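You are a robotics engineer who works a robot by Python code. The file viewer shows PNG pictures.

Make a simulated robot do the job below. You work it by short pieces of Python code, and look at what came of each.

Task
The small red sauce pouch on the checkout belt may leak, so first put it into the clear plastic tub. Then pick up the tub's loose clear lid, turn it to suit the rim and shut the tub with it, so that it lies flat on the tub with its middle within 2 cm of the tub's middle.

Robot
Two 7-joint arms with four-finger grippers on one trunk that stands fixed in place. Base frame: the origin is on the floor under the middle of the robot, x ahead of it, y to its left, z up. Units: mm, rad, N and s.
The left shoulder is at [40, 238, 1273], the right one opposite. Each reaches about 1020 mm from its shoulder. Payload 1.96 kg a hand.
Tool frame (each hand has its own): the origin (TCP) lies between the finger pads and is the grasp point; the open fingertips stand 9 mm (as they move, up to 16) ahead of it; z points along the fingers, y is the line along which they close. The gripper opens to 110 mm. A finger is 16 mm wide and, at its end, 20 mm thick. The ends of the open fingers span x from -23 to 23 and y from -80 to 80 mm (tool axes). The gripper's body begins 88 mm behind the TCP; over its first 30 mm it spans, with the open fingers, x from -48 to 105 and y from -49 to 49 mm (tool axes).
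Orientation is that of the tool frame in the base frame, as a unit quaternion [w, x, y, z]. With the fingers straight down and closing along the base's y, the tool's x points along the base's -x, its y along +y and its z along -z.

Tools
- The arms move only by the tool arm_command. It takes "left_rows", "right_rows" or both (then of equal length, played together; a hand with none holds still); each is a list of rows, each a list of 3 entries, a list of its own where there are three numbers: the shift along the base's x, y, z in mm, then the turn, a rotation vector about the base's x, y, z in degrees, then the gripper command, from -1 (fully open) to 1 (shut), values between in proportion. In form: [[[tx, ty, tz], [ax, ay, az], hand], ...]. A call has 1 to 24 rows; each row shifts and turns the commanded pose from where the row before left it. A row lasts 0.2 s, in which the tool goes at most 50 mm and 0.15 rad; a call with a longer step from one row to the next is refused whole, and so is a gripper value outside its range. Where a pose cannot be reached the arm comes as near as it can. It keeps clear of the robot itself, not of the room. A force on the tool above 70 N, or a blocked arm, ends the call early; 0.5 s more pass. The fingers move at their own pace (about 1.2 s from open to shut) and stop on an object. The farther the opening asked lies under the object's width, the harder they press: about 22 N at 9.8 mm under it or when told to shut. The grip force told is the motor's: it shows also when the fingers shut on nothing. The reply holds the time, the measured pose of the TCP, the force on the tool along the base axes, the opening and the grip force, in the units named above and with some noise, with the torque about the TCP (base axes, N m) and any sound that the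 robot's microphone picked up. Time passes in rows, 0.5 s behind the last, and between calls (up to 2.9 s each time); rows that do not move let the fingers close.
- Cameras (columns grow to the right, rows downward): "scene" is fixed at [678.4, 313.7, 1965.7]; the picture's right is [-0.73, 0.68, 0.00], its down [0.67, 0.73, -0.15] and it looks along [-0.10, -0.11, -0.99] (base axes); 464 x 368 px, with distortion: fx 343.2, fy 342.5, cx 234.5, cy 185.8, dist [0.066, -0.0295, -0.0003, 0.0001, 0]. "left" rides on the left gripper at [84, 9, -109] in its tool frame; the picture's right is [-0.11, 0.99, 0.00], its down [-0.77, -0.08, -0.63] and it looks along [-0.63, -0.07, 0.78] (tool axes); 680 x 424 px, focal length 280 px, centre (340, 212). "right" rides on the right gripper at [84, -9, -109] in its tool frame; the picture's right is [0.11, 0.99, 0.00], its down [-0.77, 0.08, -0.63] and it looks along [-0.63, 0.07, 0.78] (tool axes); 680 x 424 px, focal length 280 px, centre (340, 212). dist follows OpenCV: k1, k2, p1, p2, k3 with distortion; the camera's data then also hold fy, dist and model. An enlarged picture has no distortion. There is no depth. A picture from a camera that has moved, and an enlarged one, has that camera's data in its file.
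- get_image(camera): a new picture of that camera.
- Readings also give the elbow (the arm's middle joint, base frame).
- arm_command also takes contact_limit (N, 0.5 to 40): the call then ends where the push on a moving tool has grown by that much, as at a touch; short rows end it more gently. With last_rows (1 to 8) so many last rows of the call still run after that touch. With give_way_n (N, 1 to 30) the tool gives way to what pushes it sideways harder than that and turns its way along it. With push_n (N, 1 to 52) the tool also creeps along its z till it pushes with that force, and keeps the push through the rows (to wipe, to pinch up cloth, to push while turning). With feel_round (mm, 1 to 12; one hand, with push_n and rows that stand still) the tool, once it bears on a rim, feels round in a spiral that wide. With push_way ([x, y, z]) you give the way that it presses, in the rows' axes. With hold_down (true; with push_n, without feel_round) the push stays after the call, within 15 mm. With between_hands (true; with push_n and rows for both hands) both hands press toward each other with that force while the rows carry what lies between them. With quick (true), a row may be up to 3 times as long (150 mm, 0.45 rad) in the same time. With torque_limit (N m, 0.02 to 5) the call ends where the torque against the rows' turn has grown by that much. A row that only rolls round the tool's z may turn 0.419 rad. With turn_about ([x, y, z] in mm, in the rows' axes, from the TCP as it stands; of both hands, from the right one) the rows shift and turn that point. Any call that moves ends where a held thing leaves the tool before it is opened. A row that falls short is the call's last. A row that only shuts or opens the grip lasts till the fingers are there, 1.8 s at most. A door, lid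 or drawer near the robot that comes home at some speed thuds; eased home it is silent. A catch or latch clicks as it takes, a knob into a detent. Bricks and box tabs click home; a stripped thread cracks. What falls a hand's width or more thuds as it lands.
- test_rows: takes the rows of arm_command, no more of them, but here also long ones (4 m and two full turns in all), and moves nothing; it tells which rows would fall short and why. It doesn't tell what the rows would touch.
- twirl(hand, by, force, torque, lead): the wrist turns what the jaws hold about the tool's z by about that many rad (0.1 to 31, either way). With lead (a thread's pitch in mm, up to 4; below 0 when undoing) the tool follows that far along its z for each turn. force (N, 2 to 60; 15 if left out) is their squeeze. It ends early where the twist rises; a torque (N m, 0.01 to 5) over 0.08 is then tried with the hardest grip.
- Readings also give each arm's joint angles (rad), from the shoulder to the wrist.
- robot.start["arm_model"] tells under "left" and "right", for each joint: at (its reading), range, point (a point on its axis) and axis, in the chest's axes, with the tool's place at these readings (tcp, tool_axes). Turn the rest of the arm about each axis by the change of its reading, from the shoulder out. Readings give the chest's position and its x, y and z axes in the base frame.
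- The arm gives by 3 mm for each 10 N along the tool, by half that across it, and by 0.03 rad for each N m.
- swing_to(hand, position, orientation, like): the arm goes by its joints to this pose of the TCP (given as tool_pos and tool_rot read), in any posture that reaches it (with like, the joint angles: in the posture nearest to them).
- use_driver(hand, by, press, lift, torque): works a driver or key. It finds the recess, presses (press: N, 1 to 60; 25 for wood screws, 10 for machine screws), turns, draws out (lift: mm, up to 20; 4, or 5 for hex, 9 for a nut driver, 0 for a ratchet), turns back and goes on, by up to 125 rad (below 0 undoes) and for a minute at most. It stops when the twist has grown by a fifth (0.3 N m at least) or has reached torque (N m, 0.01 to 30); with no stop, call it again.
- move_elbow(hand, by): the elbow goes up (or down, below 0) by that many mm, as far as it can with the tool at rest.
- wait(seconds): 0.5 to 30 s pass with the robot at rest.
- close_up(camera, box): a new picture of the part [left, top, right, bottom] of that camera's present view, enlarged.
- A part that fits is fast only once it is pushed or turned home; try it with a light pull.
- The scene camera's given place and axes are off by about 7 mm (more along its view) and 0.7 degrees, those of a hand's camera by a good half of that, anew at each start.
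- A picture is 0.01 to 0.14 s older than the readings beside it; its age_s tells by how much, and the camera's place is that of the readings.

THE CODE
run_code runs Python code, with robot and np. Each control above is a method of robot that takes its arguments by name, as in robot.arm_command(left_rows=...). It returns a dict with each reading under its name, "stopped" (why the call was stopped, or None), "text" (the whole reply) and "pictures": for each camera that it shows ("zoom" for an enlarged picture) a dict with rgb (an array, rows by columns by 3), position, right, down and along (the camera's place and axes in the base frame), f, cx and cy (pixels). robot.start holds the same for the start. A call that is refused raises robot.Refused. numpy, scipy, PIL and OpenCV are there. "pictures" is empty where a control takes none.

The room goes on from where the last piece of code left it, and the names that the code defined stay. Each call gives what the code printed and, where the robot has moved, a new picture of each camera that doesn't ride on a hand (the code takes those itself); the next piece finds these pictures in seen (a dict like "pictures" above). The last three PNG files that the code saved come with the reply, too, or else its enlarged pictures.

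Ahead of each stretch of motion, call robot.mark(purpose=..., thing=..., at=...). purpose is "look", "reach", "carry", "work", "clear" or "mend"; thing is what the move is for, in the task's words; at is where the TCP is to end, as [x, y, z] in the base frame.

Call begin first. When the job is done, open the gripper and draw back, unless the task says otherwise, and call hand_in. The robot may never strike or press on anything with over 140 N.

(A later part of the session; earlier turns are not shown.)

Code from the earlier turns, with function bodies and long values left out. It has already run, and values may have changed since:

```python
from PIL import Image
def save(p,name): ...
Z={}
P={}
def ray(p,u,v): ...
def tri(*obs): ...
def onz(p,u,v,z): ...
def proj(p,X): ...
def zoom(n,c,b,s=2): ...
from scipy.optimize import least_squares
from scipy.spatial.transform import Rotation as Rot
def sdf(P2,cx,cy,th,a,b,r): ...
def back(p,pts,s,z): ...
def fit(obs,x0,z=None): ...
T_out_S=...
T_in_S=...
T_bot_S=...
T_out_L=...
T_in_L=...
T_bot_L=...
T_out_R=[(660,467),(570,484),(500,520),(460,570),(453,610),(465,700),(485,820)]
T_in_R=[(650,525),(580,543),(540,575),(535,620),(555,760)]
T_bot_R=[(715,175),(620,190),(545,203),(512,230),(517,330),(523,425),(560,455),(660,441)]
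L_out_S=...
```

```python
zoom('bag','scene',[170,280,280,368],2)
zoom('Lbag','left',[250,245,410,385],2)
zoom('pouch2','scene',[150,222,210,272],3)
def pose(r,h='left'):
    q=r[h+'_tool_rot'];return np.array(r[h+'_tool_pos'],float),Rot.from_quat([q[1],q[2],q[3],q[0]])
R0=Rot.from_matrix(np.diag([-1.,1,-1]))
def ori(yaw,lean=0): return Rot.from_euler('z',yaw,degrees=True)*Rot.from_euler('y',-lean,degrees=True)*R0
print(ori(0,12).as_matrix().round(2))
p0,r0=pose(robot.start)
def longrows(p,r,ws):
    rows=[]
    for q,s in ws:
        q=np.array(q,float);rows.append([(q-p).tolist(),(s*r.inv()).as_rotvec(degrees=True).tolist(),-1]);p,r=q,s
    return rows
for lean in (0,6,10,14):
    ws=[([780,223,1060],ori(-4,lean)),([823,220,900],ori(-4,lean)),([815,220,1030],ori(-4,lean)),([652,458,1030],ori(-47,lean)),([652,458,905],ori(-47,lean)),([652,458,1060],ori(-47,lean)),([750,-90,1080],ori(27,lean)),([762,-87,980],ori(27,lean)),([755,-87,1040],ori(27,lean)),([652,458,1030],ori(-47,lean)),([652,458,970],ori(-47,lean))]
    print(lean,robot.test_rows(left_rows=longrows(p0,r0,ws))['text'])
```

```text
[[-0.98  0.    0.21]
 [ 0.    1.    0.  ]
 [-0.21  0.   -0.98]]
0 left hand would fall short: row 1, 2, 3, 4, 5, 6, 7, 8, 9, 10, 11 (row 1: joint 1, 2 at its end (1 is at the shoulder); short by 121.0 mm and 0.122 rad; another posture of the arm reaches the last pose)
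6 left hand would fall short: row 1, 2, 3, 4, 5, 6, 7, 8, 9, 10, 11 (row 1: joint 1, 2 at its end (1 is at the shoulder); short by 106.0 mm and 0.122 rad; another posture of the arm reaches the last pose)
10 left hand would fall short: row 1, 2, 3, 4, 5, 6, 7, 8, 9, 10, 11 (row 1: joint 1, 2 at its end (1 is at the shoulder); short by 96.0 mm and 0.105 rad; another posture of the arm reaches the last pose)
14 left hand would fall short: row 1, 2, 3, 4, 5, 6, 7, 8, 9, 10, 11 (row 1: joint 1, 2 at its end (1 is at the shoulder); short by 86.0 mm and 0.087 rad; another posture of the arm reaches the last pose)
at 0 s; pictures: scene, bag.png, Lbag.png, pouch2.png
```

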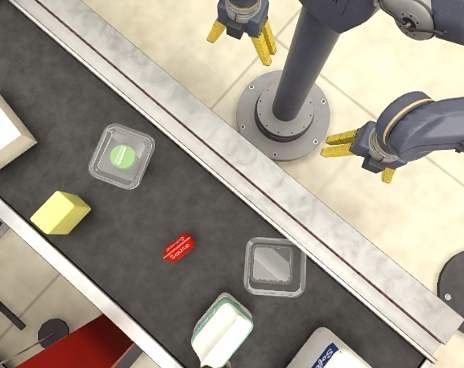

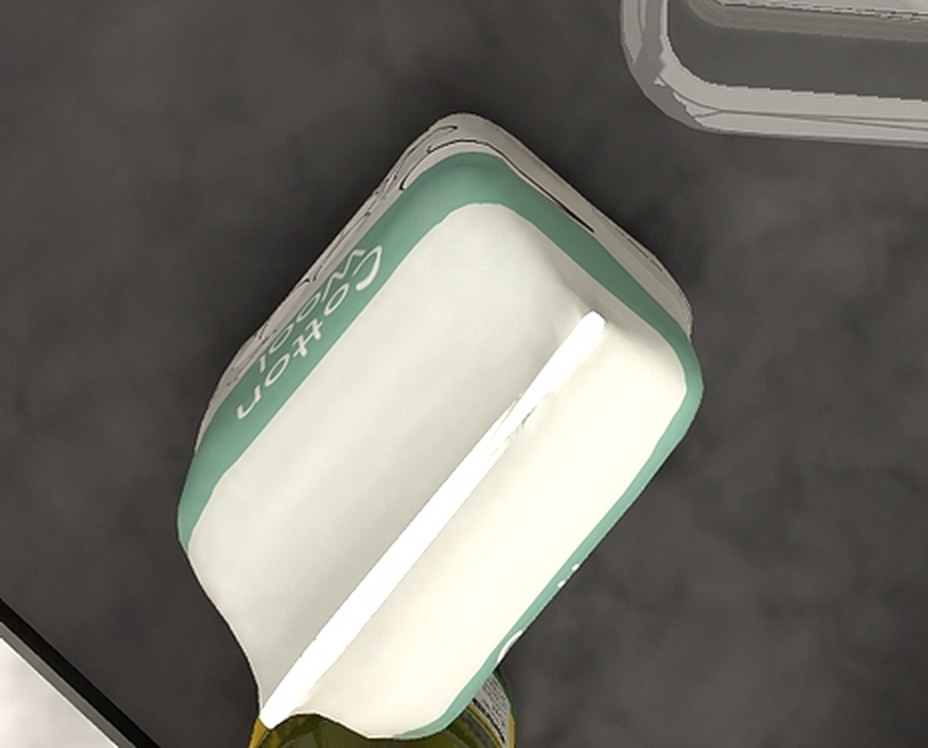

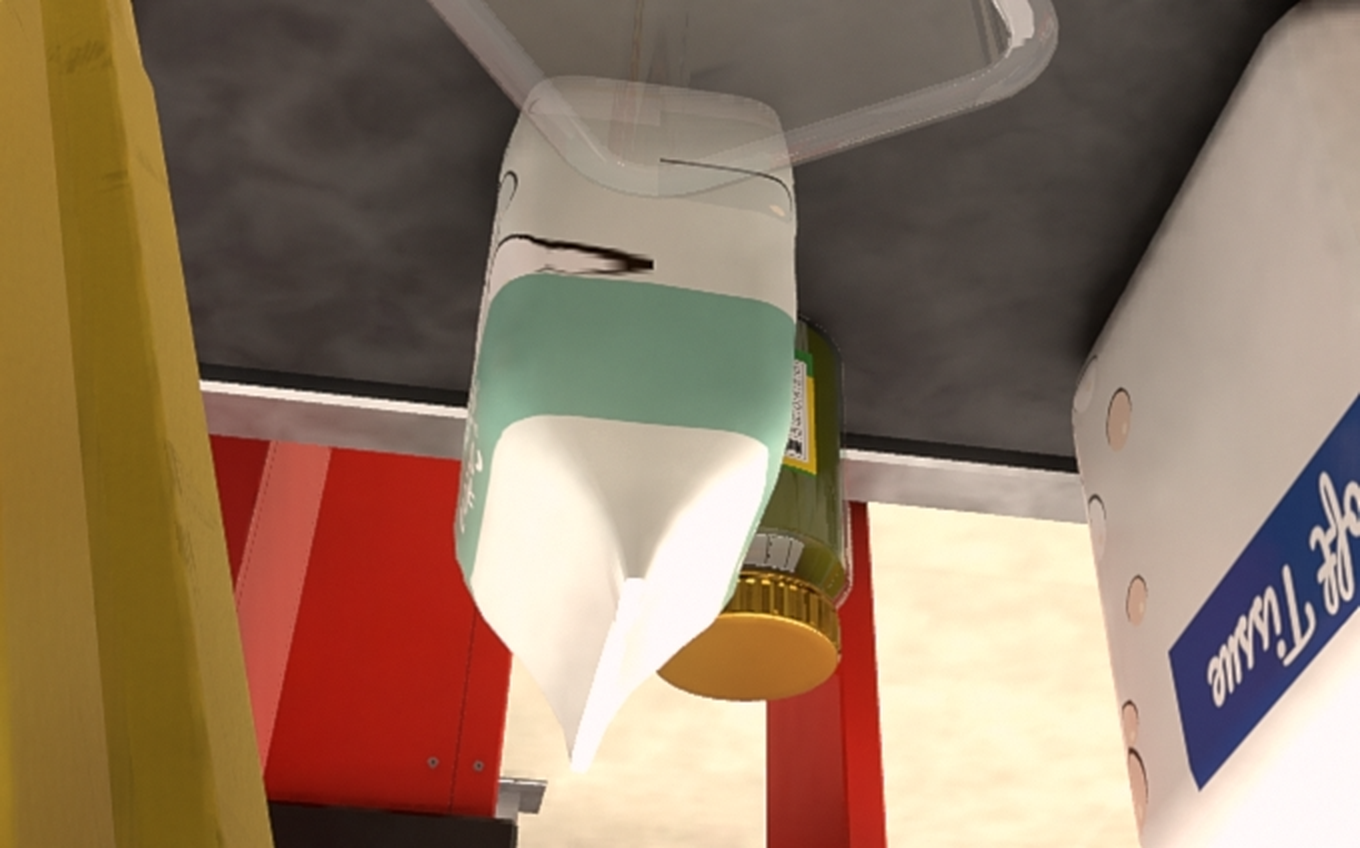

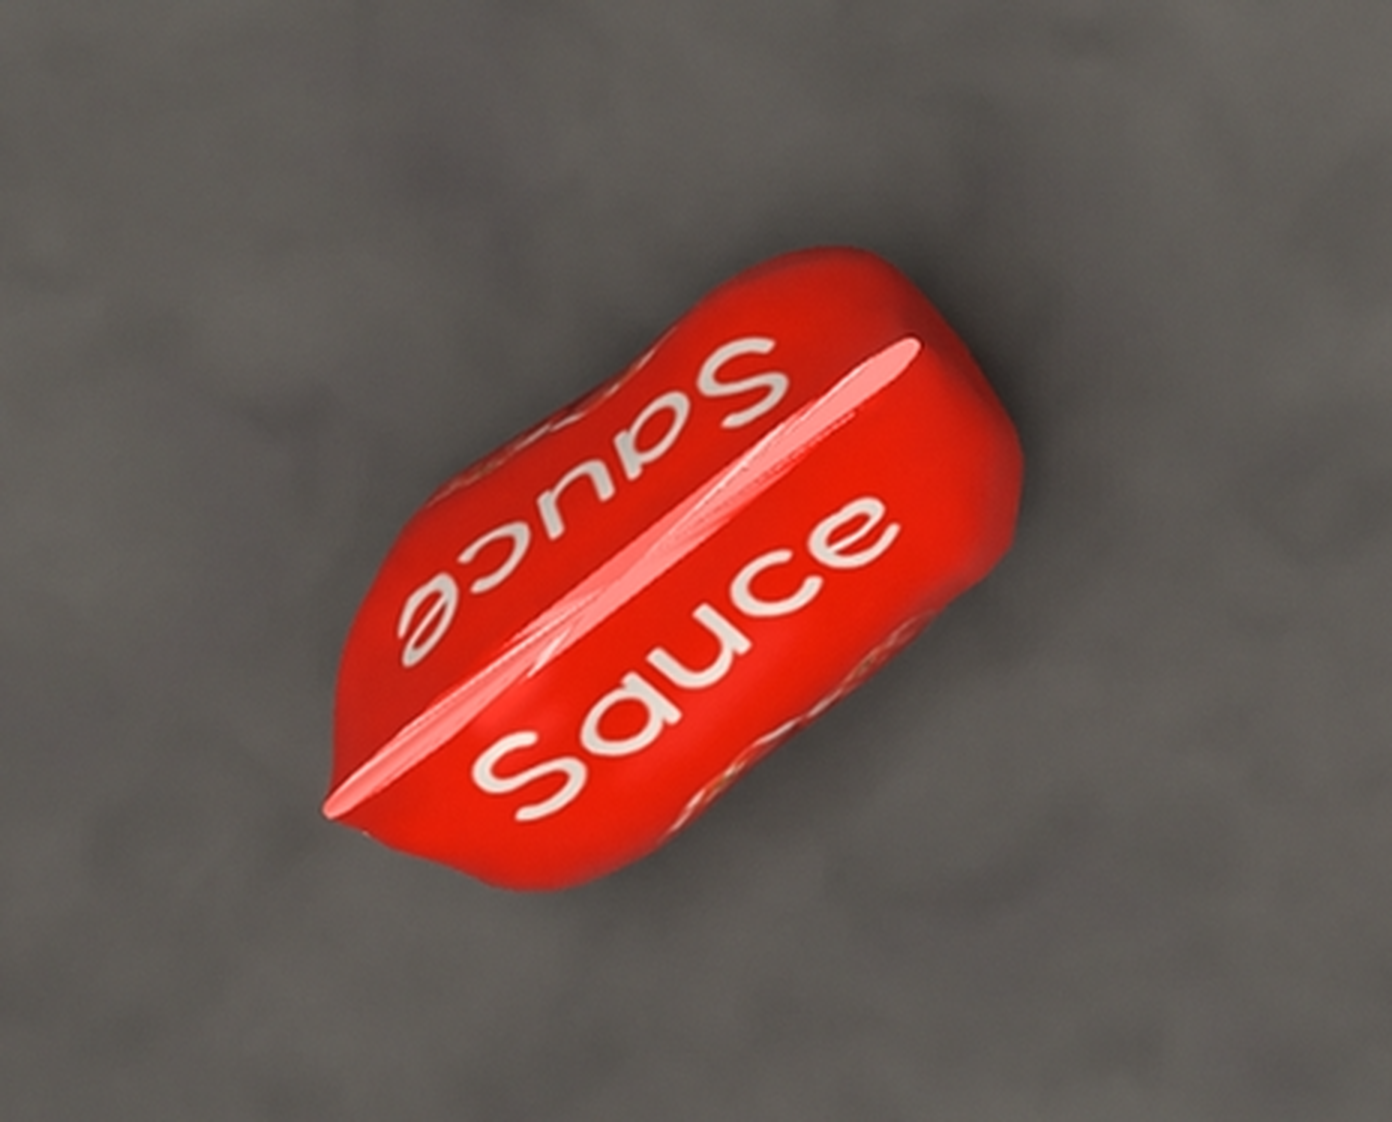

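```python
print('bag',tri((Z['bag'],298,158),(Z['Lbag'],317,289)),tri((Z['bag'],133,362),(Z['Lbag'],290,386)))
print([onz(Z['bag'],u/2,v/2,z).round() for u,v,z in [(460,115,880),(480,155,980),(180,520,1000),(700,380,1000)]])
pp=np.array([onz(Z['pouch2'],u/3,v/3,895) for u,v in [(760,262),(620,375),(420,510),(335,700),(560,888),(690,815),(820,715),(990,575),(1022,460),(950,325)]]);print(pp.round())
AM=robot.start['arm_model'];CH=np.array(robot.start['chest position'])
def fk(q,h='left',pts=False):
    m=AM[h];Rm=np.eye(3);t=np.zeros(3);out=[]
    for i in range(7):
        a=np.array(m['axis'][i]);a/=np.linalg.norm(a);p=np.array(m['point'][i])
        out.append(Rm@p+t+CH)
        Ri=Rot.from_rotvec(a*(q[i]-m['at'][i])).as_matrix()
        t=Rm@(p-Ri@p)+t;Rm=Rm@Ri
    P_=Rm@np.array(m['tcp'])+t+CH;R_=Rot.from_matrix(Rm@np.array(m['tool_axes']).T)
    return (P_,R_,np.array(out)) if pts else (P_,R_)
rng_=np.array(AM['left']['range'])
def ik(p,r,q0,w=0.5,h='left'):
    def f(q):
        P_,R_=fk(q,h);return np.concatenate([P_-p,300*(R_*r.inv()).as_rotvec(),w*(q-q0)])
    s=least_squares(f,np.clip(q0,rng_[:,0]+.06,rng_[:,1]-.06),bounds=(rng_[:,0]+.05,rng_[:,1]-.05))
    return s.x,np.linalg.norm(s.fun[:6])
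rs=np.random.RandomState(0);sol=[]
for i in range(60):
    q,e=ik(np.array([760,225,1080.]),ori(-4,10),rs.uniform(rng_[:,0],rng_[:,1]),0.05)
    if e<1: sol.append(q)
for q in sorted(sol,key=lambda q:(np.sign(q[5]),q[2])): print(q.round(2),fk(q,pts=True)[2][3].round())
```

```text
bag (array([ 798.4,  470.2, 1069.2]), [3.5, 3.5]) (array([ 945.1,  488.2, 1069.1]), [3.6, 3.6])
[array([813., 415., 880.]), array([804., 419., 980.]), array([ 946.,  435., 1000.]), array([ 797.,  515., 1000.])]
[[787. 198. 895.]
 [812. 196. 895.]
 [844. 191. 895.]
 [869. 203. 895.]
 [863. 242. 895.]
 [844. 247. 895.]
 [822. 249. 895.]
 [792. 251. 895.]
 [779. 242. 895.]
 [774. 222. 895.]]
[ 2.04  0.31 -2.52  1.24  2.55 -1.09  0.77] [ 432.  358. 1443.]
[ 1.89  0.45 -2.12  1.24  2.27 -1.36  1.  ] [ 436.  406. 1384.]
[ 1.62  0.52 -1.58  1.24  2.05 -1.76  1.2 ] [ 441.  429. 1294.]
[ 1.58  0.52 -1.5   1.24  2.02 -1.82  1.22] [ 441.  429. 1279.]
[ 1.5   0.5  -1.33  1.24  1.97 -1.95  1.27] [ 442.  425. 1251.]
[ 1.49  0.5  -1.32  1.24  1.97 -1.96  1.27] [ 443.  425. 1249.]
[ 1.47  0.5  -1.28  1.24  1.96 -1.99  1.28] [ 443.  423. 1242.]
[ 1.37  0.46 -1.08  1.24  1.91 -2.16  1.34] [ 444.  411. 1208.]
[ 1.32  0.43 -0.96  1.24  1.89 -2.27  1.37] [ 445.  400. 1189.]
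[ 1.29  0.41 -0.88  1.24  1.87 -2.34  1.4 ] [ 445.  393. 1177.]
[ 1.26  0.39 -0.82  1.24  1.86 -2.4   1.42] [ 446.  385. 1167.]
[ 1.15  0.25 -0.48  1.24  1.83 -2.78  1.55] [ 447.  333. 1122.]
[ 1.14  0.24 -0.46  1.24  1.84 -2.81  1.57] [ 447.  328. 1120.]
[ 1.14  0.24 -0.46  1.24  1.84 -2.81  1.57] [ 447.  328. 1120.]
[ 1.19 -0.35  0.62  1.24  0.31 -2.61  0.55] [ 442.  105. 1142.]
[ 1.19 -0.35  0.62  1.24  0.31 -2.61  0.55] [ 442.  105. 1142.]
[ 1.19 -0.35  0.62  1.24  0.31 -2.61  0.55] [ 442.  105. 1142.]
[ 1.19 -0.35  0.62  1.24  0.31 -2.61  0.55] [ 442.  105. 1142.]
[ 2.04 -0.35  2.52  1.24 -1.91 -1.11 -0.3 ] [ 428.  105. 1441.]
[ 2.04 -0.35  2.52  1.24 -1.91 -1.11 -0.3 ] [ 428.  105. 1441.]
[ 2.01  0.35 -2.43  1.24 -1.29  1.15 -2.94] [ 433.  370. 1432.]
[ 1.96  0.4  -2.29  1.24 -1.45  1.24 -2.91] [ 434.  388. 1411.]
[ 1.9   0.44 -2.15  1.24 -1.61  1.34 -2.91] [ 436.  404. 1389.]
[ 1.75  0.5  -1.84  1.24 -1.93  1.57 -2.95] [ 438.  424. 1338.]
[ 1.75  0.5  -1.84  1.24 -1.93  1.57 -2.95] [ 438.  424. 1338.]
[ 1.75  0.5  -1.84  1.24 -1.93  1.57 -2.95] [ 438.  424. 1338.]
[ 1.75  0.5  -1.84  1.24 -1.93  1.57 -2.95] [ 438.  424. 1338.]
[ 1.75  0.5  -1.84  1.24 -1.93  1.57 -2.95] [ 438.  424. 1338.]
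[ 1.36  0.46 -1.05  1.24 -2.77  2.19  2.95] [ 444.  409. 1204.]
[ 1.19  0.31 -0.61  1.24  2.81  2.62  2.47] [ 447.  355. 1138.]
[ 1.19  0.31 -0.61  1.24  2.81  2.62  2.47] [ 447.  355. 1138.]
[ 1.16  0.27 -0.53  1.24  2.65  2.71  2.35] [ 447.  342. 1128.]
[ 1.14  0.24 -0.46  1.24  2.48  2.81  2.21] [ 447.  328. 1120.]
[ 1.14 -0.27  0.46  1.24  1.3   2.81  1.47] [ 444.  133. 1122.]
[ 1.14 -0.27  0.46  1.24  1.3   2.81  1.47] [ 444.  133. 1122.]
[ 1.19 -0.35  0.62  1.24  1.31  2.61  1.55] [ 442.  105. 1142.]
[ 2.04 -0.35  2.52  1.24  0.62  1.11  2.24] [ 428.  105. 1441.]
[ 2.04 -0.35  2.52  1.24  0.62  1.11  2.24] [ 428.  105. 1441.]
[ 2.04 -0.35  2.52  1.24  0.62  1.11  2.24] [ 428.  105. 1441.]
[ 2.04 -0.35  2.52  1.24  0.62  1.11  2.24] [ 428.  105. 1441.]
[ 2.04 -0.35  2.52  1.24  0.62  1.11  2.24] [ 428.  105. 1441.]
[ 2.04 -0.35  2.52  1.24  0.62  1.11  2.24] [ 428.  105. 1441.]
[ 2.04 -0.35  2.52  1.24  0.62  1.11  2.24] [ 428.  105. 1441.]
[ 2.04 -0.35  2.52  1.24  0.62  1.11  2.24] [ 428.  105. 1441.]
at 0 s; pictures: none, as the robot has not moved
```

```python
q0=np.array(robot.start['left_joint angles'])
def chain(ws,q):
    for p,r in ws:
        q,e=ik(np.array(p,float),r,q);print(' ',p,q.round(2),round(e,1),fk(q,pts=True)[2][3].round())
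def swingpath(qa,qb):
    for s in np.linspace(0,1,9):
        P_,R_,J=fk(qa+(qb-qa)*s,pts=True);print('   ',P_.round(),R_.as_matrix()[:,2].round(2),J[3].round())
for lean in (8,12):
  for name,ys,sg,qi in [('A',(-4,43,27,133),1,[1.75,.5,-1.84,1.24,-1.93,1.57,-2.9]),('Aflip',(176,223,207,133),-1,[1.75,.5,-1.84,1.24,-1.93,1.57,.2])]:
    l=lean*sg
    ws=[([780,223,1060],ori(ys[0],l)),([823,220,895],ori(ys[0],l)),([652,458,1030],ori(ys[1],l)),([652,458,900],ori(ys[1],l)),([745,-95,1080],ori(ys[2],l)),([765,-87,980],ori(ys[2],l)),([652,458,970],ori(ys[3],l))]
    print(name,lean);chain(ws,np.array(qi))
    if lean==8: swingpath(q0,ik(np.array(ws[0][0],float),ws[0][1],np.array(qi))[0])
```

```text
A 8
  [780, 223, 1060] [ 1.86  0.39 -2.17  1.13 -1.57  1.34 -2.95] 8.0 [ 448.  383. 1374.]
  [823, 220, 895] [ 1.57  0.28 -2.17  0.86 -1.57  1.13 -2.95] 22.2 [ 473.  335. 1254.]
  [652, 458, 1030] [ 2.    0.85 -2.34  1.51 -1.76  1.33 -2.22] 0.0 [ 330.  557. 1380.]
  [652, 458, 900] [ 1.75  0.82 -2.31  1.44 -1.8   1.12 -2.1 ] 0.0 [ 357.  547. 1308.]
  [745, -95, 1080] [ 1.79 -0.22 -2.11  0.7  -1.59  1.61 -2.32] 0.0 [ 459.  116. 1350.]
  [765, -87, 980] [ 1.6  -0.27 -2.14  0.5  -1.62  1.53 -2.39] 0.0 [ 459.   94. 1269.]
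  [652, 458, 970] [ 1.81  0.77 -2.25  1.3  -1.74  1.5  -0.83] 0.0 [ 371.  529. 1332.]
    [ 369.  378. 1218.] [-0.  0. -1.] [ 112.  587. 1540.]
    [ 391.  453. 1198.] [ 0.11 -0.21 -0.97] [  54.  644. 1455.]
    [ 418.  493. 1141.] [ 0.18 -0.4  -0.9 ] [  44.  676. 1353.]
    [ 463.  482. 1067.] [ 0.19 -0.56 -0.81] [  83.  681. 1258.]
    [ 523.  424. 1003.] [ 0.13 -0.65 -0.75] [ 160.  659. 1194.]
    [584. 342. 964.] [ 0.03 -0.65 -0.76] [ 257.  614. 1176.]
    [642. 267. 954.] [-0.04 -0.54 -0.84] [ 351.  549. 1206.]
    [703. 225. 979.] [-0.01 -0.32 -0.95] [ 419.  470. 1277.]
    [ 776.  222. 1059.] [ 0.16 -0.   -0.99] [ 448.  383. 1374.]
Aflip 8
  [780, 223, 1060] [ 1.71  0.44 -1.84  1.09 -1.9   1.58  0.1 ] 0.0 [ 452.  397. 1322.]
  [823, 220, 895] [ 1.44  0.25 -1.81  0.65 -1.87  1.38 -0.06] 0.0 [ 472.  319. 1207.]
  [652, 458, 1030] [ 1.7   0.96 -1.81  1.51 -2.13  1.67  0.8 ] 0.0 [ 320.  583. 1300.]
  [652, 458, 900] [ 1.46  0.92 -1.8   1.44 -2.15  1.44  0.91] 0.0 [ 331.  572. 1234.]
  [745, -95, 1080] [ 1.68 -0.18 -1.75  0.7  -2.04  1.8   0.78] 0.0 [ 468.  130. 1314.]
  [765, -87, 980] [ 1.52 -0.24 -1.77  0.5  -2.06  1.67  0.72] 0.0 [ 461.  102. 1246.]
  [652, 458, 970] [ 1.6   0.98 -1.82  1.42 -1.88  1.44 -0.82] 0.0 [ 312.  590. 1272.]
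    [ 369.  378. 1218.] [-0.  0. -1.] [ 112.  587. 1540.]
    [ 396.  457. 1205.] [ 0.12 -0.17 -0.98] [  57.  642. 1458.]
    [ 423.  509. 1156.] [ 0.2  -0.33 -0.92] [  45.  674. 1360.]
    [ 466.  515. 1086.] [ 0.22 -0.46 -0.86] [  78.  681. 1266.]
    [ 526.  474. 1020.] [ 0.17 -0.55 -0.82] [ 148.  663. 1198.]
    [592. 400. 978.] [ 0.09 -0.56 -0.82] [ 240.  622. 1169.]
    [656. 321. 967.] [ 0.02 -0.48 -0.88] [ 333.  561. 1184.]
    [717. 258. 991.] [ 0.02 -0.29 -0.96] [ 409.  484. 1239.]
    [ 780.  223. 1060.] [ 0.14 -0.01 -0.99] [ 452.  397. 1322.]
A 12
  [780, 223, 1060] [ 1.71  0.48 -1.83  1.18 -1.94  1.51 -2.95] 0.0 [ 445.  413. 1322.]
  [823, 220, 895] [ 1.57  0.29 -2.17  0.86 -1.57  1.08 -2.95] 8.4 [ 472.  339. 1252.]
  [652, 458, 1030] [ 2.01  0.86 -2.34  1.57 -1.86  1.31 -2.13] 0.0 [ 327.  560. 1381.]
  [652, 458, 900] [ 1.76  0.83 -2.32  1.5  -1.92  1.1  -1.99] 0.0 [ 355.  550. 1309.]
  [745, -95, 1080] [ 1.8  -0.2  -2.08  0.78 -1.68  1.57 -2.23] 0.0 [ 460.  123. 1356.]
  [765, -87, 980] [ 1.62 -0.24 -2.12  0.62 -1.71  1.47 -2.26] 0.0 [ 463.  106. 1279.]
  [652, 458, 970] [ 1.8   0.73 -2.26  1.27 -1.77  1.57 -0.86] 0.0 [ 382.  516. 1330.]
Aflip 12
  [780, 223, 1060] [ 1.71  0.48 -1.83  1.18 -1.94  1.51  0.19] 0.0 [ 445.  413. 1321.]
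  [823, 220, 895] [ 1.44  0.31 -1.8   0.79 -1.92  1.3   0.08] 0.0 [ 466.  345. 1209.]
  [652, 458, 1030] [ 1.7   0.97 -1.82  1.57 -2.2   1.65  0.87] 0.0 [ 316.  586. 1301.]
  [652, 458, 900] [ 1.47  0.93 -1.81  1.5  -2.24  1.42  1.  ] 0.0 [ 327.  575. 1235.]
  [745, -95, 1080] [ 1.69 -0.16 -1.76  0.78 -2.11  1.78  0.86] 0.0 [ 470.  138. 1316.]
  [765, -87, 980] [ 1.53 -0.21 -1.77  0.62 -2.13  1.64  0.83] 0.0 [ 466.  117. 1248.]
  [652, 458, 970] [ 1.56  1.02 -1.77  1.44 -1.86  1.39 -0.82] 0.0 [ 299.  599. 1263.]
at 0 s; pictures: none, as the robot has not moved
```

```python
Rg=ori(176,-12);G=np.array([822,221,895.]);zg=Rg.as_matrix()[:,2];print(zg)
for d in (230,270,310):
  for q3,q5 in ((-1.2,-2.5),(-1.5,-2.2),(-1.8,-1.9),(-2.1,-1.6),(-2.35,-1.4)):
    q,e=ik(G-d*zg,Rg,np.array([1.8,.5,q3,1.2,q5,1.6,.2]))
    path=np.array([fk(q0+(q-q0)*s)[0] for s in np.linspace(0,1,21)])
    print(d,(G-d*zg).round(),q.round(2),round(e,1),path[path[:,2].argmin()].round(),fk(q,pts=True)[2][3].round())
```

```text
[ 0.20740523 -0.01450319 -0.9781476 ]
230 [ 774.  224. 1120.] [ 1.6   0.49 -1.43  1.19 -2.33  1.89  0.01] 0.0 [ 636.  407. 1027.] [ 445.  420. 1291.]
230 [ 774.  224. 1120.] [ 1.7   0.5  -1.62  1.19 -2.13  1.74  0.09] 0.0 [ 634.  381. 1021.] [ 442.  421. 1323.]
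230 [ 774.  224. 1120.] [ 1.8   0.48 -1.83  1.19 -1.92  1.59  0.15] 0.0 [ 632.  351. 1014.] [ 438.  416. 1356.]
230 [ 774.  224. 1120.] [ 1.9   0.45 -2.04  1.19 -1.7   1.44  0.18] 0.0 [ 629.  316. 1004.] [ 435.  404. 1391.]
230 [ 774.  224. 1120.] [ 1.97  0.41 -2.21  1.19 -1.53  1.33  0.18] 0.0 [624. 286. 995.] [ 432.  390. 1417.]
270 [ 766.  225. 1159.] [ 1.66  0.5  -1.44  1.2  -2.32  1.95 -0.01] 0.0 [ 633.  403. 1052.] [ 442.  423. 1315.]
270 [ 766.  225. 1159.] [ 1.76  0.5  -1.63  1.2  -2.11  1.8   0.07] 0.0 [ 605.  409. 1046.] [ 437.  424. 1347.]
270 [ 766.  225. 1159.] [ 1.86  0.49 -1.83  1.2  -1.91  1.65  0.13] 0.0 [ 605.  380. 1038.] [ 431.  419. 1380.]
270 [ 766.  225. 1159.] [ 1.96  0.45 -2.04  1.2  -1.69  1.5   0.16] 0.0 [ 604.  345. 1029.] [ 426.  407. 1414.]
270 [ 766.  225. 1159.] [ 2.03  0.41 -2.21  1.2  -1.52  1.38  0.16] 0.0 [ 601.  314. 1021.] [ 421.  393. 1440.]
310 [ 758.  225. 1198.] [ 1.73  0.5  -1.45  1.21 -2.3   2.   -0.03] 0.0 [ 604.  431. 1073.] [ 438.  424. 1340.]
310 [ 758.  225. 1198.] [ 1.82  0.51 -1.64  1.21 -2.1   1.86  0.04] 0.0 [ 604.  406. 1067.] [ 431.  425. 1371.]
310 [ 758.  225. 1198.] [ 1.92  0.49 -1.84  1.21 -1.89  1.71  0.1 ] 0.0 [ 604.  377. 1060.] [ 424.  420. 1403.]
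310 [ 758.  225. 1198.] [ 2.02  0.46 -2.05  1.21 -1.68  1.56  0.13] 0.0 [ 603.  343. 1052.] [ 416.  408. 1437.]
310 [ 758.  225. 1198.] [ 2.09  0.42 -2.21  1.21 -1.5   1.44  0.13] 0.0 [ 601.  313. 1044.] [ 410.  394. 1462.]
at 0 s; pictures: none, as the robot has not moved
```

```python
def quat(r):
    x,y,z,w=r.as_quat();return [float(w),float(x),float(y),float(z)]
robot.mark(purpose='reach',thing='small red sauce pouch',at=G.tolist())
try:
    r=robot.swing_to(hand='left',position=(G-270*zg).tolist(),orientation=quat(Rg),like=[1.86,0.49,-1.83,1.2,-1.91,1.65,0.13])
    print(r['text'])
    r=robot.get_image(camera='left');P['l1']=r['pictures']['left'];last=r
    Image.fromarray(P['l1']['rgb']).resize((1360,848),Image.LANCZOS).save('l1.png')
except robot.Refused as e: print('refused',e)
```

```text
t: 6.3
left_tool_pos: [766.7, 223.8, 1159.4]
left_tool_rot: [0.004, 0.994, -0.037, 0.103]
left_wrist_force: [-0.3, 0.0, 0.4]
left_ft_torque: [-0.01, 0.0, -0.02]
left_gripper_width: 110.1
left_grasp_force: 0.0
left_joint angles: [1.852, 0.49, -1.819, 1.197, -1.92, 1.663, 0.113]
left_elbow: [433.6, 415.8, 1377.6]
right_tool_pos: [365.1, -0.2, 1203.1]
right_tool_rot: [-0.001, -0.199, 0.98, 0.001]
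right_wrist_force: [-0.5, -0.3, 0.4]
right_ft_torque: [0.01, -0.01, 0.03]
right_gripper_width: 110.1
right_grasp_force: 0.0
right_joint angles: [1.712, 0.25, -1.234, 2.173, -2.044, 2.244, -2.361]
right_elbow: [472.3, -320.7, 1346.7]
chest position: [0.0, 0.8, 1272.9]
chest axes: [[1.0, -0.0001, 0.0], [0.0001, 1.0, 0.0001], [0.0, -0.0001, 1.0]]
at 6 s; pictures: scene, l1.png
```

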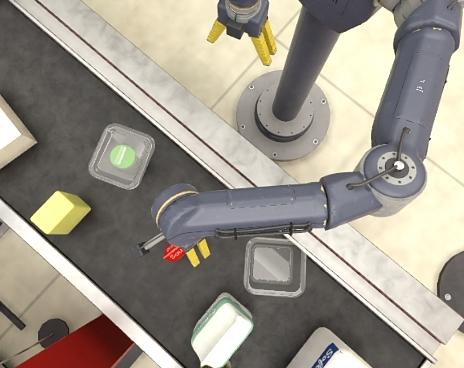

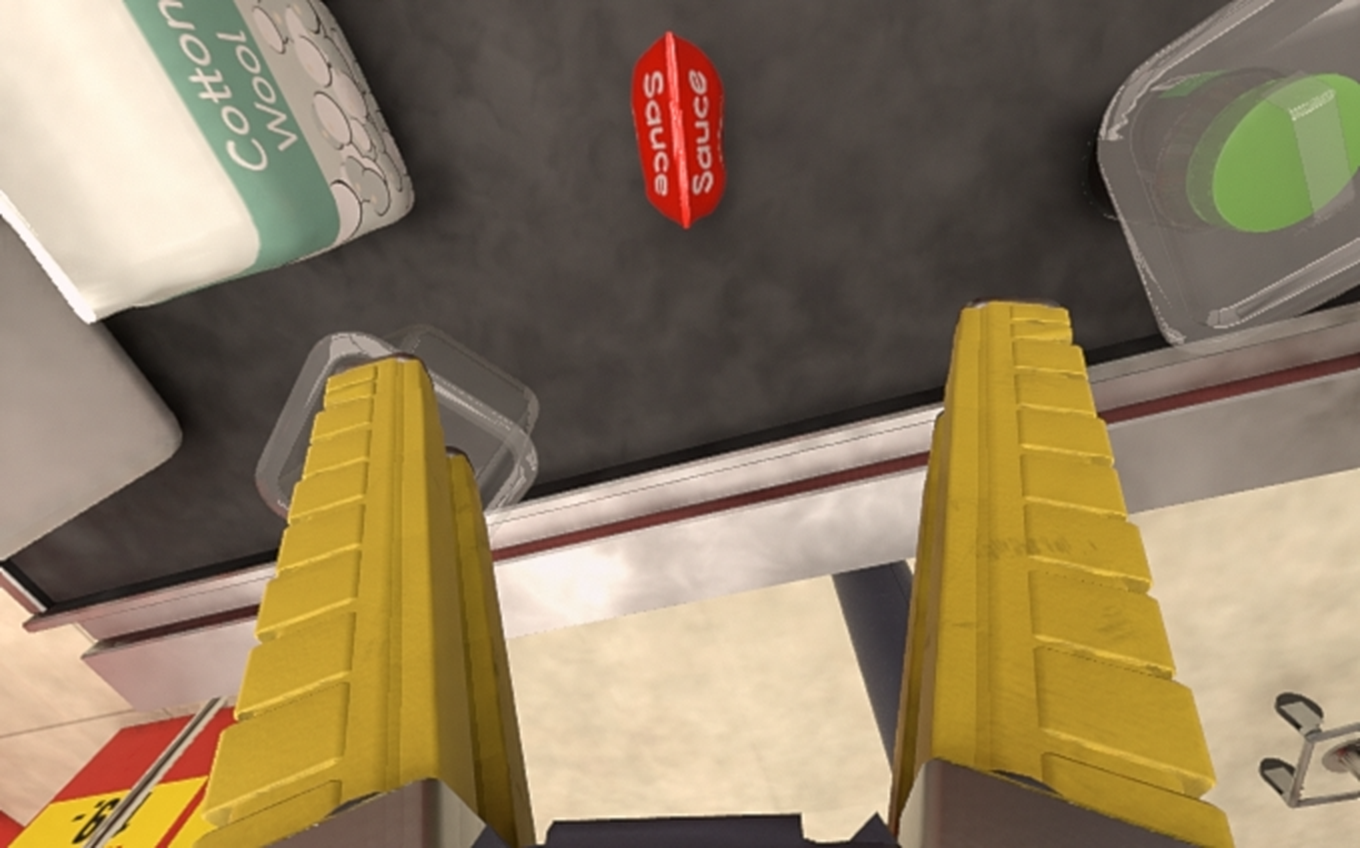

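```python
zoom('l1pouch','left',[270,8,410,122])
zoom('l1lid','left',[535,0,680,180])
zoom('l1tub','left',[120,155,280,270])
print({k:v for k,v in Z['l1pouch'].items() if k!='rgb'})
```

```text
{'position': array([ 824.9,  213.2, 1282.9]), 'right': array([-0.175 , -0.9843, -0.0213]), 'down': array([-0.8767,  0.146 ,  0.4583]), 'along': array([-0.448 ,  0.0989, -0.8885]), 'f': 1043.0, 'cx': 340.0, 'cy': 758.7, 'age_s': 0.104}
at 6 s; pictures: l1pouch.png, l1lid.png, l1tub.png
```

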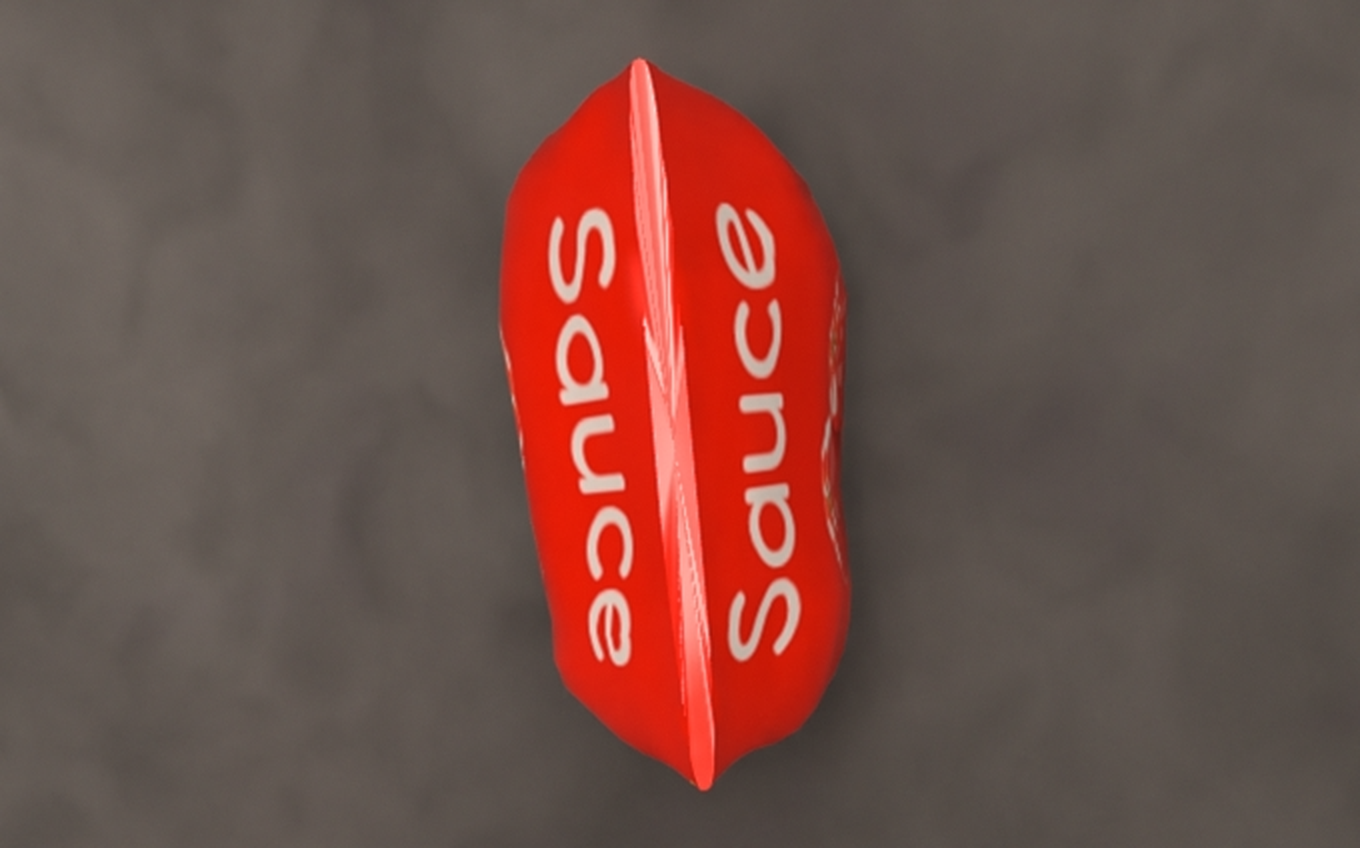

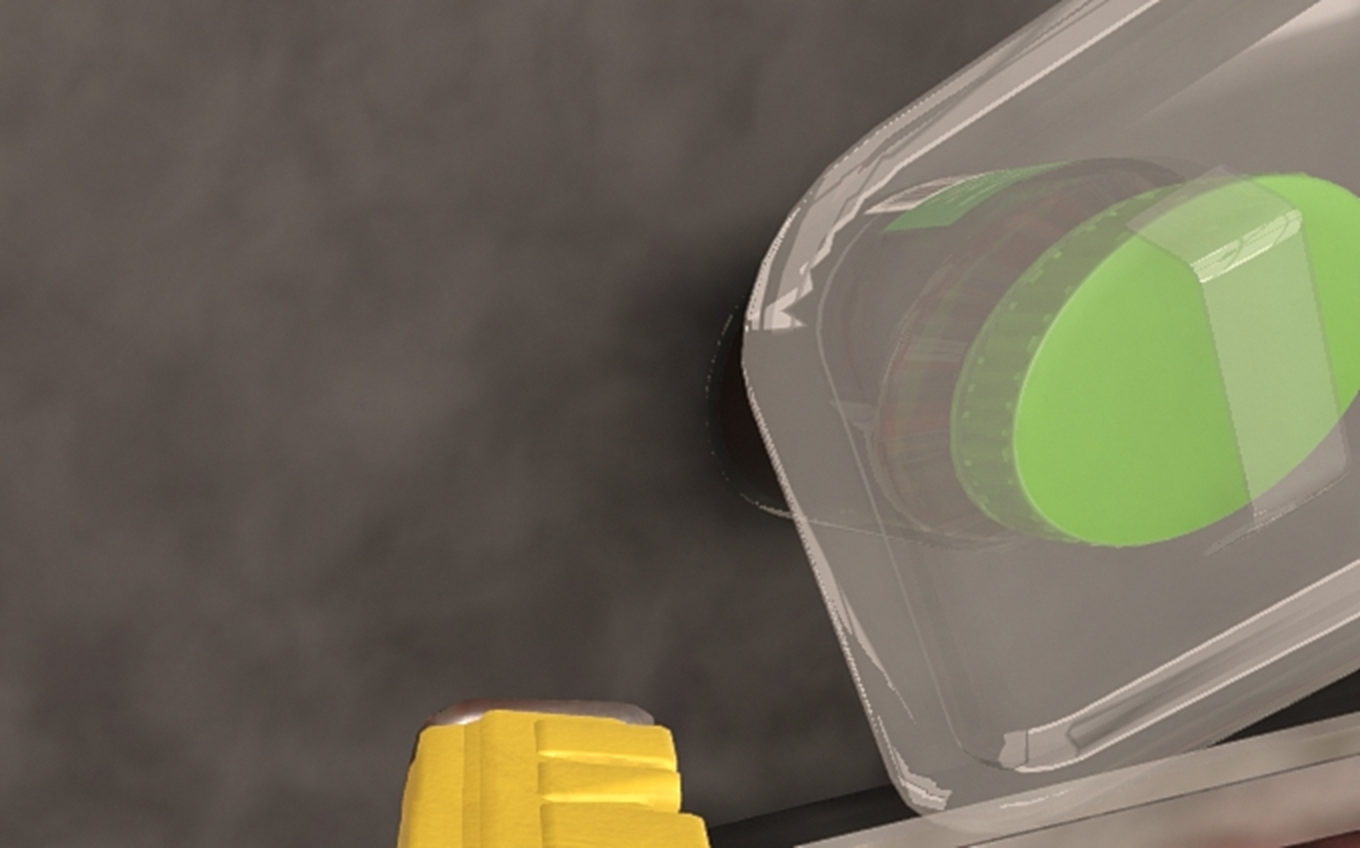

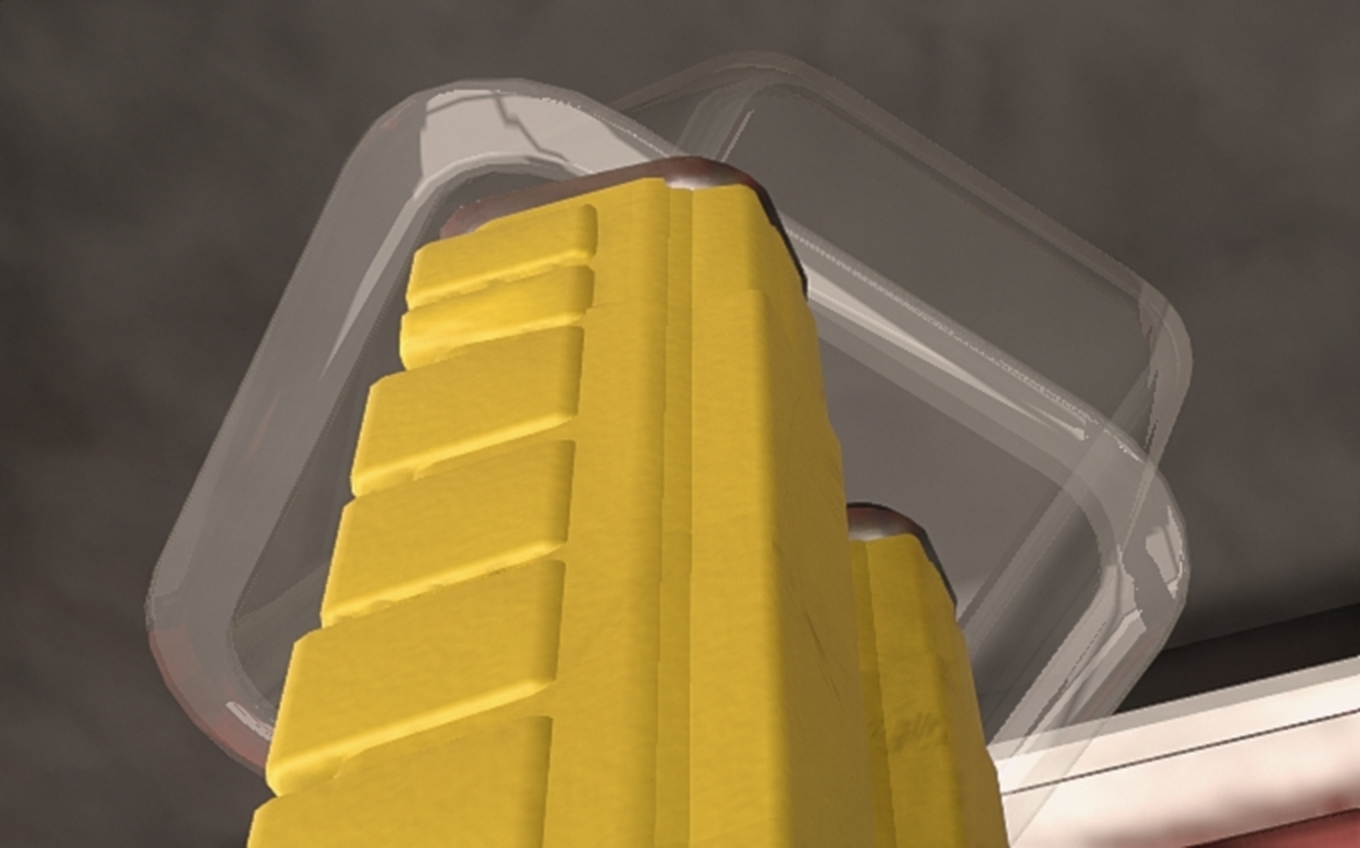

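```python
CAM={}
for n in Z: CAM[n]='right' if n[0]=='R' else ('left' if (n[0]=='L' or n[:2]=='l1') else 'scene')
def corr(p,e):
    M=np.stack([p['right'],p['down'],p['along']],1)
    M2=M@Rot.from_rotvec(np.radians(e[3:])).as_matrix()
    q=dict(p);q['position']=p['position']+M@e[:3];q['right'],q['down'],q['along']=M2.T
    return q
def backv(p,pts,s,z):
    a=np.array(pts,float)/s
    d=p['along']+np.outer((a[:,0]-p['cx'])/p['f'],p['right'])+np.outer((a[:,1]-p['cy'])/p['f'],p['down'])
    return (p['position']+d*((z-p['position'][2])/d[:,2])[:,None])[:,:2]
SH={ # rounded rectangles: cx cy th a b r z
 'rim_out':([652,457,-.82,177,163,37,955],[('tub2',T_out_S,3),('Ltub2',T_out_L,2),('Rtub',T_out_R,2),('l1tub',[(490,78),(570,92),(670,148),(800,226),(1000,345),(1130,435),(1182,520),(1188,590),(1140,675),(1030,820),(400,102),(350,160),(250,365),(160,560),(147,625),(190,715),(255,770)],2)]),
 'rim_in':([652,457,-.82,145,131,20,955],[('tub2',T_in_S,3),('Ltub2',T_in_L,2),('Rtub',T_in_R,2),('l1tub',[(520,163),(450,182),(415,235),(330,410),(245,580),(232,640),(265,700),(830,335),(950,410),(1060,485),(1103,560),(1085,615),(985,750)],2)]),
 'floor':([652,457,-.82,111,97,10,865],[('tub2',T_bot_S,3),('Ltub2',T_bot_L,2),('Rtub',T_bot_R,2)]),
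 'lid':([762,-87,.47,177,163,37,965],[('lid2',L_out_S,2),('l1lid',[(1055,3),(950,77),(840,155),(780,230),(743,340),(755,420),(820,590),(890,775),(930,825),(1020,830),(1200,752),(1350,675)],2),('Rlid',[(520,240),(620,260),(700,310),(740,390),(790,560),(826,705),(800,757),(720,785),(580,782)],2),('Llid',[(30,63),(100,80),(200,158),(290,243),(355,315),(361,338),(330,355),(170,376),(90,360),(10,303)],1)]),
}
CI={'cap':([764,-85,37,958],[('lid2',[(326,370),(360,283),(430,243),(545,272),(586,365),(550,455),(460,496),(350,445)],2),('l1lid',[(1014,440),(1040,340),(1110,257),(1200,196),(1290,175),(1350,193),(1345,412),(1280,480),(1200,530),(1120,546),(1040,512)],2),('Llid2',[(54,355),(100,290),(200,270),(400,310),(600,410),(720,520),(755,610),(720,675),(610,703),(480,688),(250,595),(100,465)],2),('Rlid',[(545,478),(572,512),(584,555),(575,587),(553,604)],2)])}
PT={'pfar':([871,216,944],[('pouch2',(326,812),3),('Rpouch',(263,356),1),('l1pouch',(639,59),2)]),
    'pnear':([774,223,945],[('pouch2',(921,341),3),('Rpouch',(384,251),1),('l1pouch',(704,790),2)]),
    'bagn':([798,470,1069],[('bag',(598,314),2),('Lbag',(635,578),2),('l1',(91,321),2)]),
    'bagf':([945,488,1069],[('bag',(266,726),2),('Lbag',(580,772),2)])}
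Z['l1']=P['l1'];CAM['l1']='left'
def bundle():
    cams=['scene','left','right'];sig={'scene':[7,7,10,.7,.7,.7],'left':[3,3,3,.35,.35,.35],'right':[3,3,3,.35,.35,.35]}
    key=lambda n:tuple((Z[n]['position']/5).round())
    x0=[0.]*18;idx={}
    for D in (SH,CI,PT):
        for k,(v,_) in D.items(): idx[k]=slice(len(x0),len(x0)+len(v));x0+=list(v)
    def f(x):
        E={c:x[6*i:6*i+6] for i,c in enumerate(cams)};cache={}
        def C(n):
            if n not in cache: cache[n]=corr(Z[n],E[CAM[n]])
            return cache[n]
        res=[E[c]/sig[c] for c in cams]
        for k,(_,obs) in SH.items():
            v=x[idx[k]]
            for n,pts,s in obs: res.append(sdf(backv(C(n),pts,s,v[6]),*v[:6])/1.5)
        for k,(_,obs) in CI.items():
            v=x[idx[k]]
            for n,pts,s in obs: res.append((np.linalg.norm(backv(C(n),pts,s,v[3])-v[:2],axis=1)-v[2])/1.0)
        for k,(_,obs) in PT.items():
            v=x[idx[k]]
            for n,uv,s in obs:
                o,d=ray(C(n),uv[0]/s,uv[1]/s);res.append(np.cross(v-o,d)/0.7)
        return np.concatenate(res)
    s=least_squares(f,np.array(x0,float),loss='soft_l1');x=s.x
    sd=np.sqrt(np.diag(np.linalg.pinv(s.jac.T@s.jac)))
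    np.set_printoptions(suppress=True,linewidth=160)
    E={c:x[6*i:6*i+6] for i,c in enumerate(cams)}
    for c in cams: print(c,E[c].round(2))
    F={k:x[i] for k,i in idx.items()}
    for k,i in idx.items():
        v=x[i].copy()
        if k in SH: v[2]=np.degrees(v[2])
        print(k,v.round(1),sd[i].round(1))
    print('rms',np.sqrt(np.mean(s.fun**2)),'max',np.abs(s.fun).max())
    return E,F
E,F=bundle()
CZ=lambda n:corr(Z[n],E[CAM[n]])
print(backv(CZ('l1pouch'),[(500,300),(845,290),(523,460),(842,450),(550,620),(850,600)],2,900).round(1))
```

```text
scene [-2.26  0.43  1.28 -0.41  0.12  0.03]
left [-3.03  0.57 -4.1   0.17 -0.17 -0.25]
right [ 1.8  -2.52  1.55  0.32  0.29  0.16]
rim_out [654.5 459.  -47.1 175.8 162.3  36.3 956.1] [0.8 0.8 0.  1.3 1.2 1.5 3.7]
rim_in [654.7 459.2 -47.  144.1 130.5  20.9 956.7] [0.8 0.8 0.  1.1 1.1 1.7 3.8]
floor [654.6 458.8 -47.4 111.6  98.2  11.8 860.4] [1.  0.9 0.  1.2 1.  3.  4.3]
lid [765.2 -82.1  26.5 175.9 163.1  35.9 966.7] [2.4 2.4 0.  1.3 1.4 1.6 3.7]
cap [765.2 -81.5  36.2 962.5] [2.4 2.3 0.3 3.7]
pfar [877.7 222.2 931.4] [1.9 1.4 4.3]
pnear [779.6 229.4 934.3] [1.4 1.1 4. ]
bagn [ 803.1  471.4 1068.5] [1.5 1.4 3.6]
bagf [ 951.4  489.5 1068.2] [2.3 2.  3.8]
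rms 0.3706247342788602 max 1.367944211162853
[[854.5 250.6]
 [846.3 195.8]
 [831.4 251.6]
 [823.8 199.4]
 [806.7 252.1]
 [801.1 201.2]]
at 6 s; pictures: none, as the robot has not moved
```

```python
from scipy.spatial.transform import Slerp
gw=lambda w:float(np.clip(1-w/55.,-1,1))
def rows_from(ps,rs_,gs):
    rows=[]
    for i in range(1,len(ps)):
        d=ps[i]-ps[i-1];a=(rs_[i]*rs_[i-1].inv()).as_rotvec()
        assert np.linalg.norm(d)<=50 and np.linalg.norm(a)<=.15,(i,d,a)
        rows.append([d.round(3).tolist(),np.degrees(a).round(4).tolist(),float(gs[i])])
    return rows
def ease(n): t=np.linspace(0,1,n+1);return t*t*(3-2*t)
def line(p,r,p1,r1,n,g0,g1):
    s=ease(n);sl=Slerp([0,1],Rot.concatenate([r,r1]))
    return rows_from(p+np.outer(s,np.array(p1)-p),sl(s),g0+(g1-g0)*s)
def show(r):
    print({k:r[k] for k in ['stopped','t','left_tool_pos','left_tool_rot','left_wrist_force','left_ft_torque','left_gripper_width','left_grasp_force','left_joint angles','left_elbow']})
    for l in r['text'].splitlines():
        if not l.startswith(('t:','left_','right_','chest')): print('>>',l)
def snap(n):
    global last
    last=robot.get_image(camera='left');Z[n]=last['pictures']['left'];CAM[n]='left'
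    Image.fromarray(Z[n]['rgb']).resize((1360,848),Image.LANCZOS).save(n+'.png')
G=np.array([828.5,225.7,892.])
p,r_=pose(last)
rows=line(p,r_,G,Rg,12,gw(80),gw(80))
t=robot.test_rows(left_rows=rows);print(t['text'])
if 'short' not in t['text']:
    robot.mark(purpose='reach',thing='small red sauce pouch',at=G.tolist())
    r=robot.arm_command(left_rows=rows);show(r);snap('l2')
```

```text
Traceback (most recent call last):
  File "code14", line 24, in <module>
    p,r_=pose(last)
         ~~~~^^^^^^
  File "code7", line 6, in pose
    q=r[h+'_tool_rot'];return np.array(r[h+'_tool_pos'],float),Rot.from_quat([q[1],q[2],q[3],q[0]])
      ~^^^^^^^^^^^^^^^
KeyError: 'left_tool_rot'
at 6 s; pictures: none, as the robot has not moved
```

```python
def snap(n):
    Z[n]=robot.get_image(camera='left')['pictures']['left'];CAM[n]='left'
    Image.fromarray(Z[n]['rgb']).resize((1360,848),Image.LANCZOS).save(n+'.png')
last={'left_tool_pos':[766.7,223.8,1159.4],'left_tool_rot':[0.004,0.994,-0.037,0.103]}
p,r_=pose(last)
rows=line(p,r_,G,Rg,12,gw(80),gw(80))
t=robot.test_rows(left_rows=rows);print(t['text'])
if 'fall short' not in t['text']:
    robot.mark(purpose='reach',thing='small red sauce pouch',at=G.tolist())
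    last=robot.arm_command(left_rows=rows);show(last);snap('l2')
```

```text
every row is in reach
{'stopped': None, 't': 9.1, 'left_tool_pos': [828.2, 219.4, 907.5], 'left_tool_rot': [0.026, 0.993, -0.036, 0.106], 'left_wrist_force': [-5.9, -12.0, 26.5], 'left_ft_torque': [-1.17, 0.13, -0.2], 'left_gripper_width': 86.9, 'left_grasp_force': 9.1, 'left_joint angles': [1.436, 0.323, -1.752, 0.766, -1.904, 1.306, 0.023], 'left_elbow': [465.0, 347.3, 1210.0]}
>> left joints allow a turn about the tool's z of: [2.967, -2.967]
at 9 s; pictures: scene, l2.png
```

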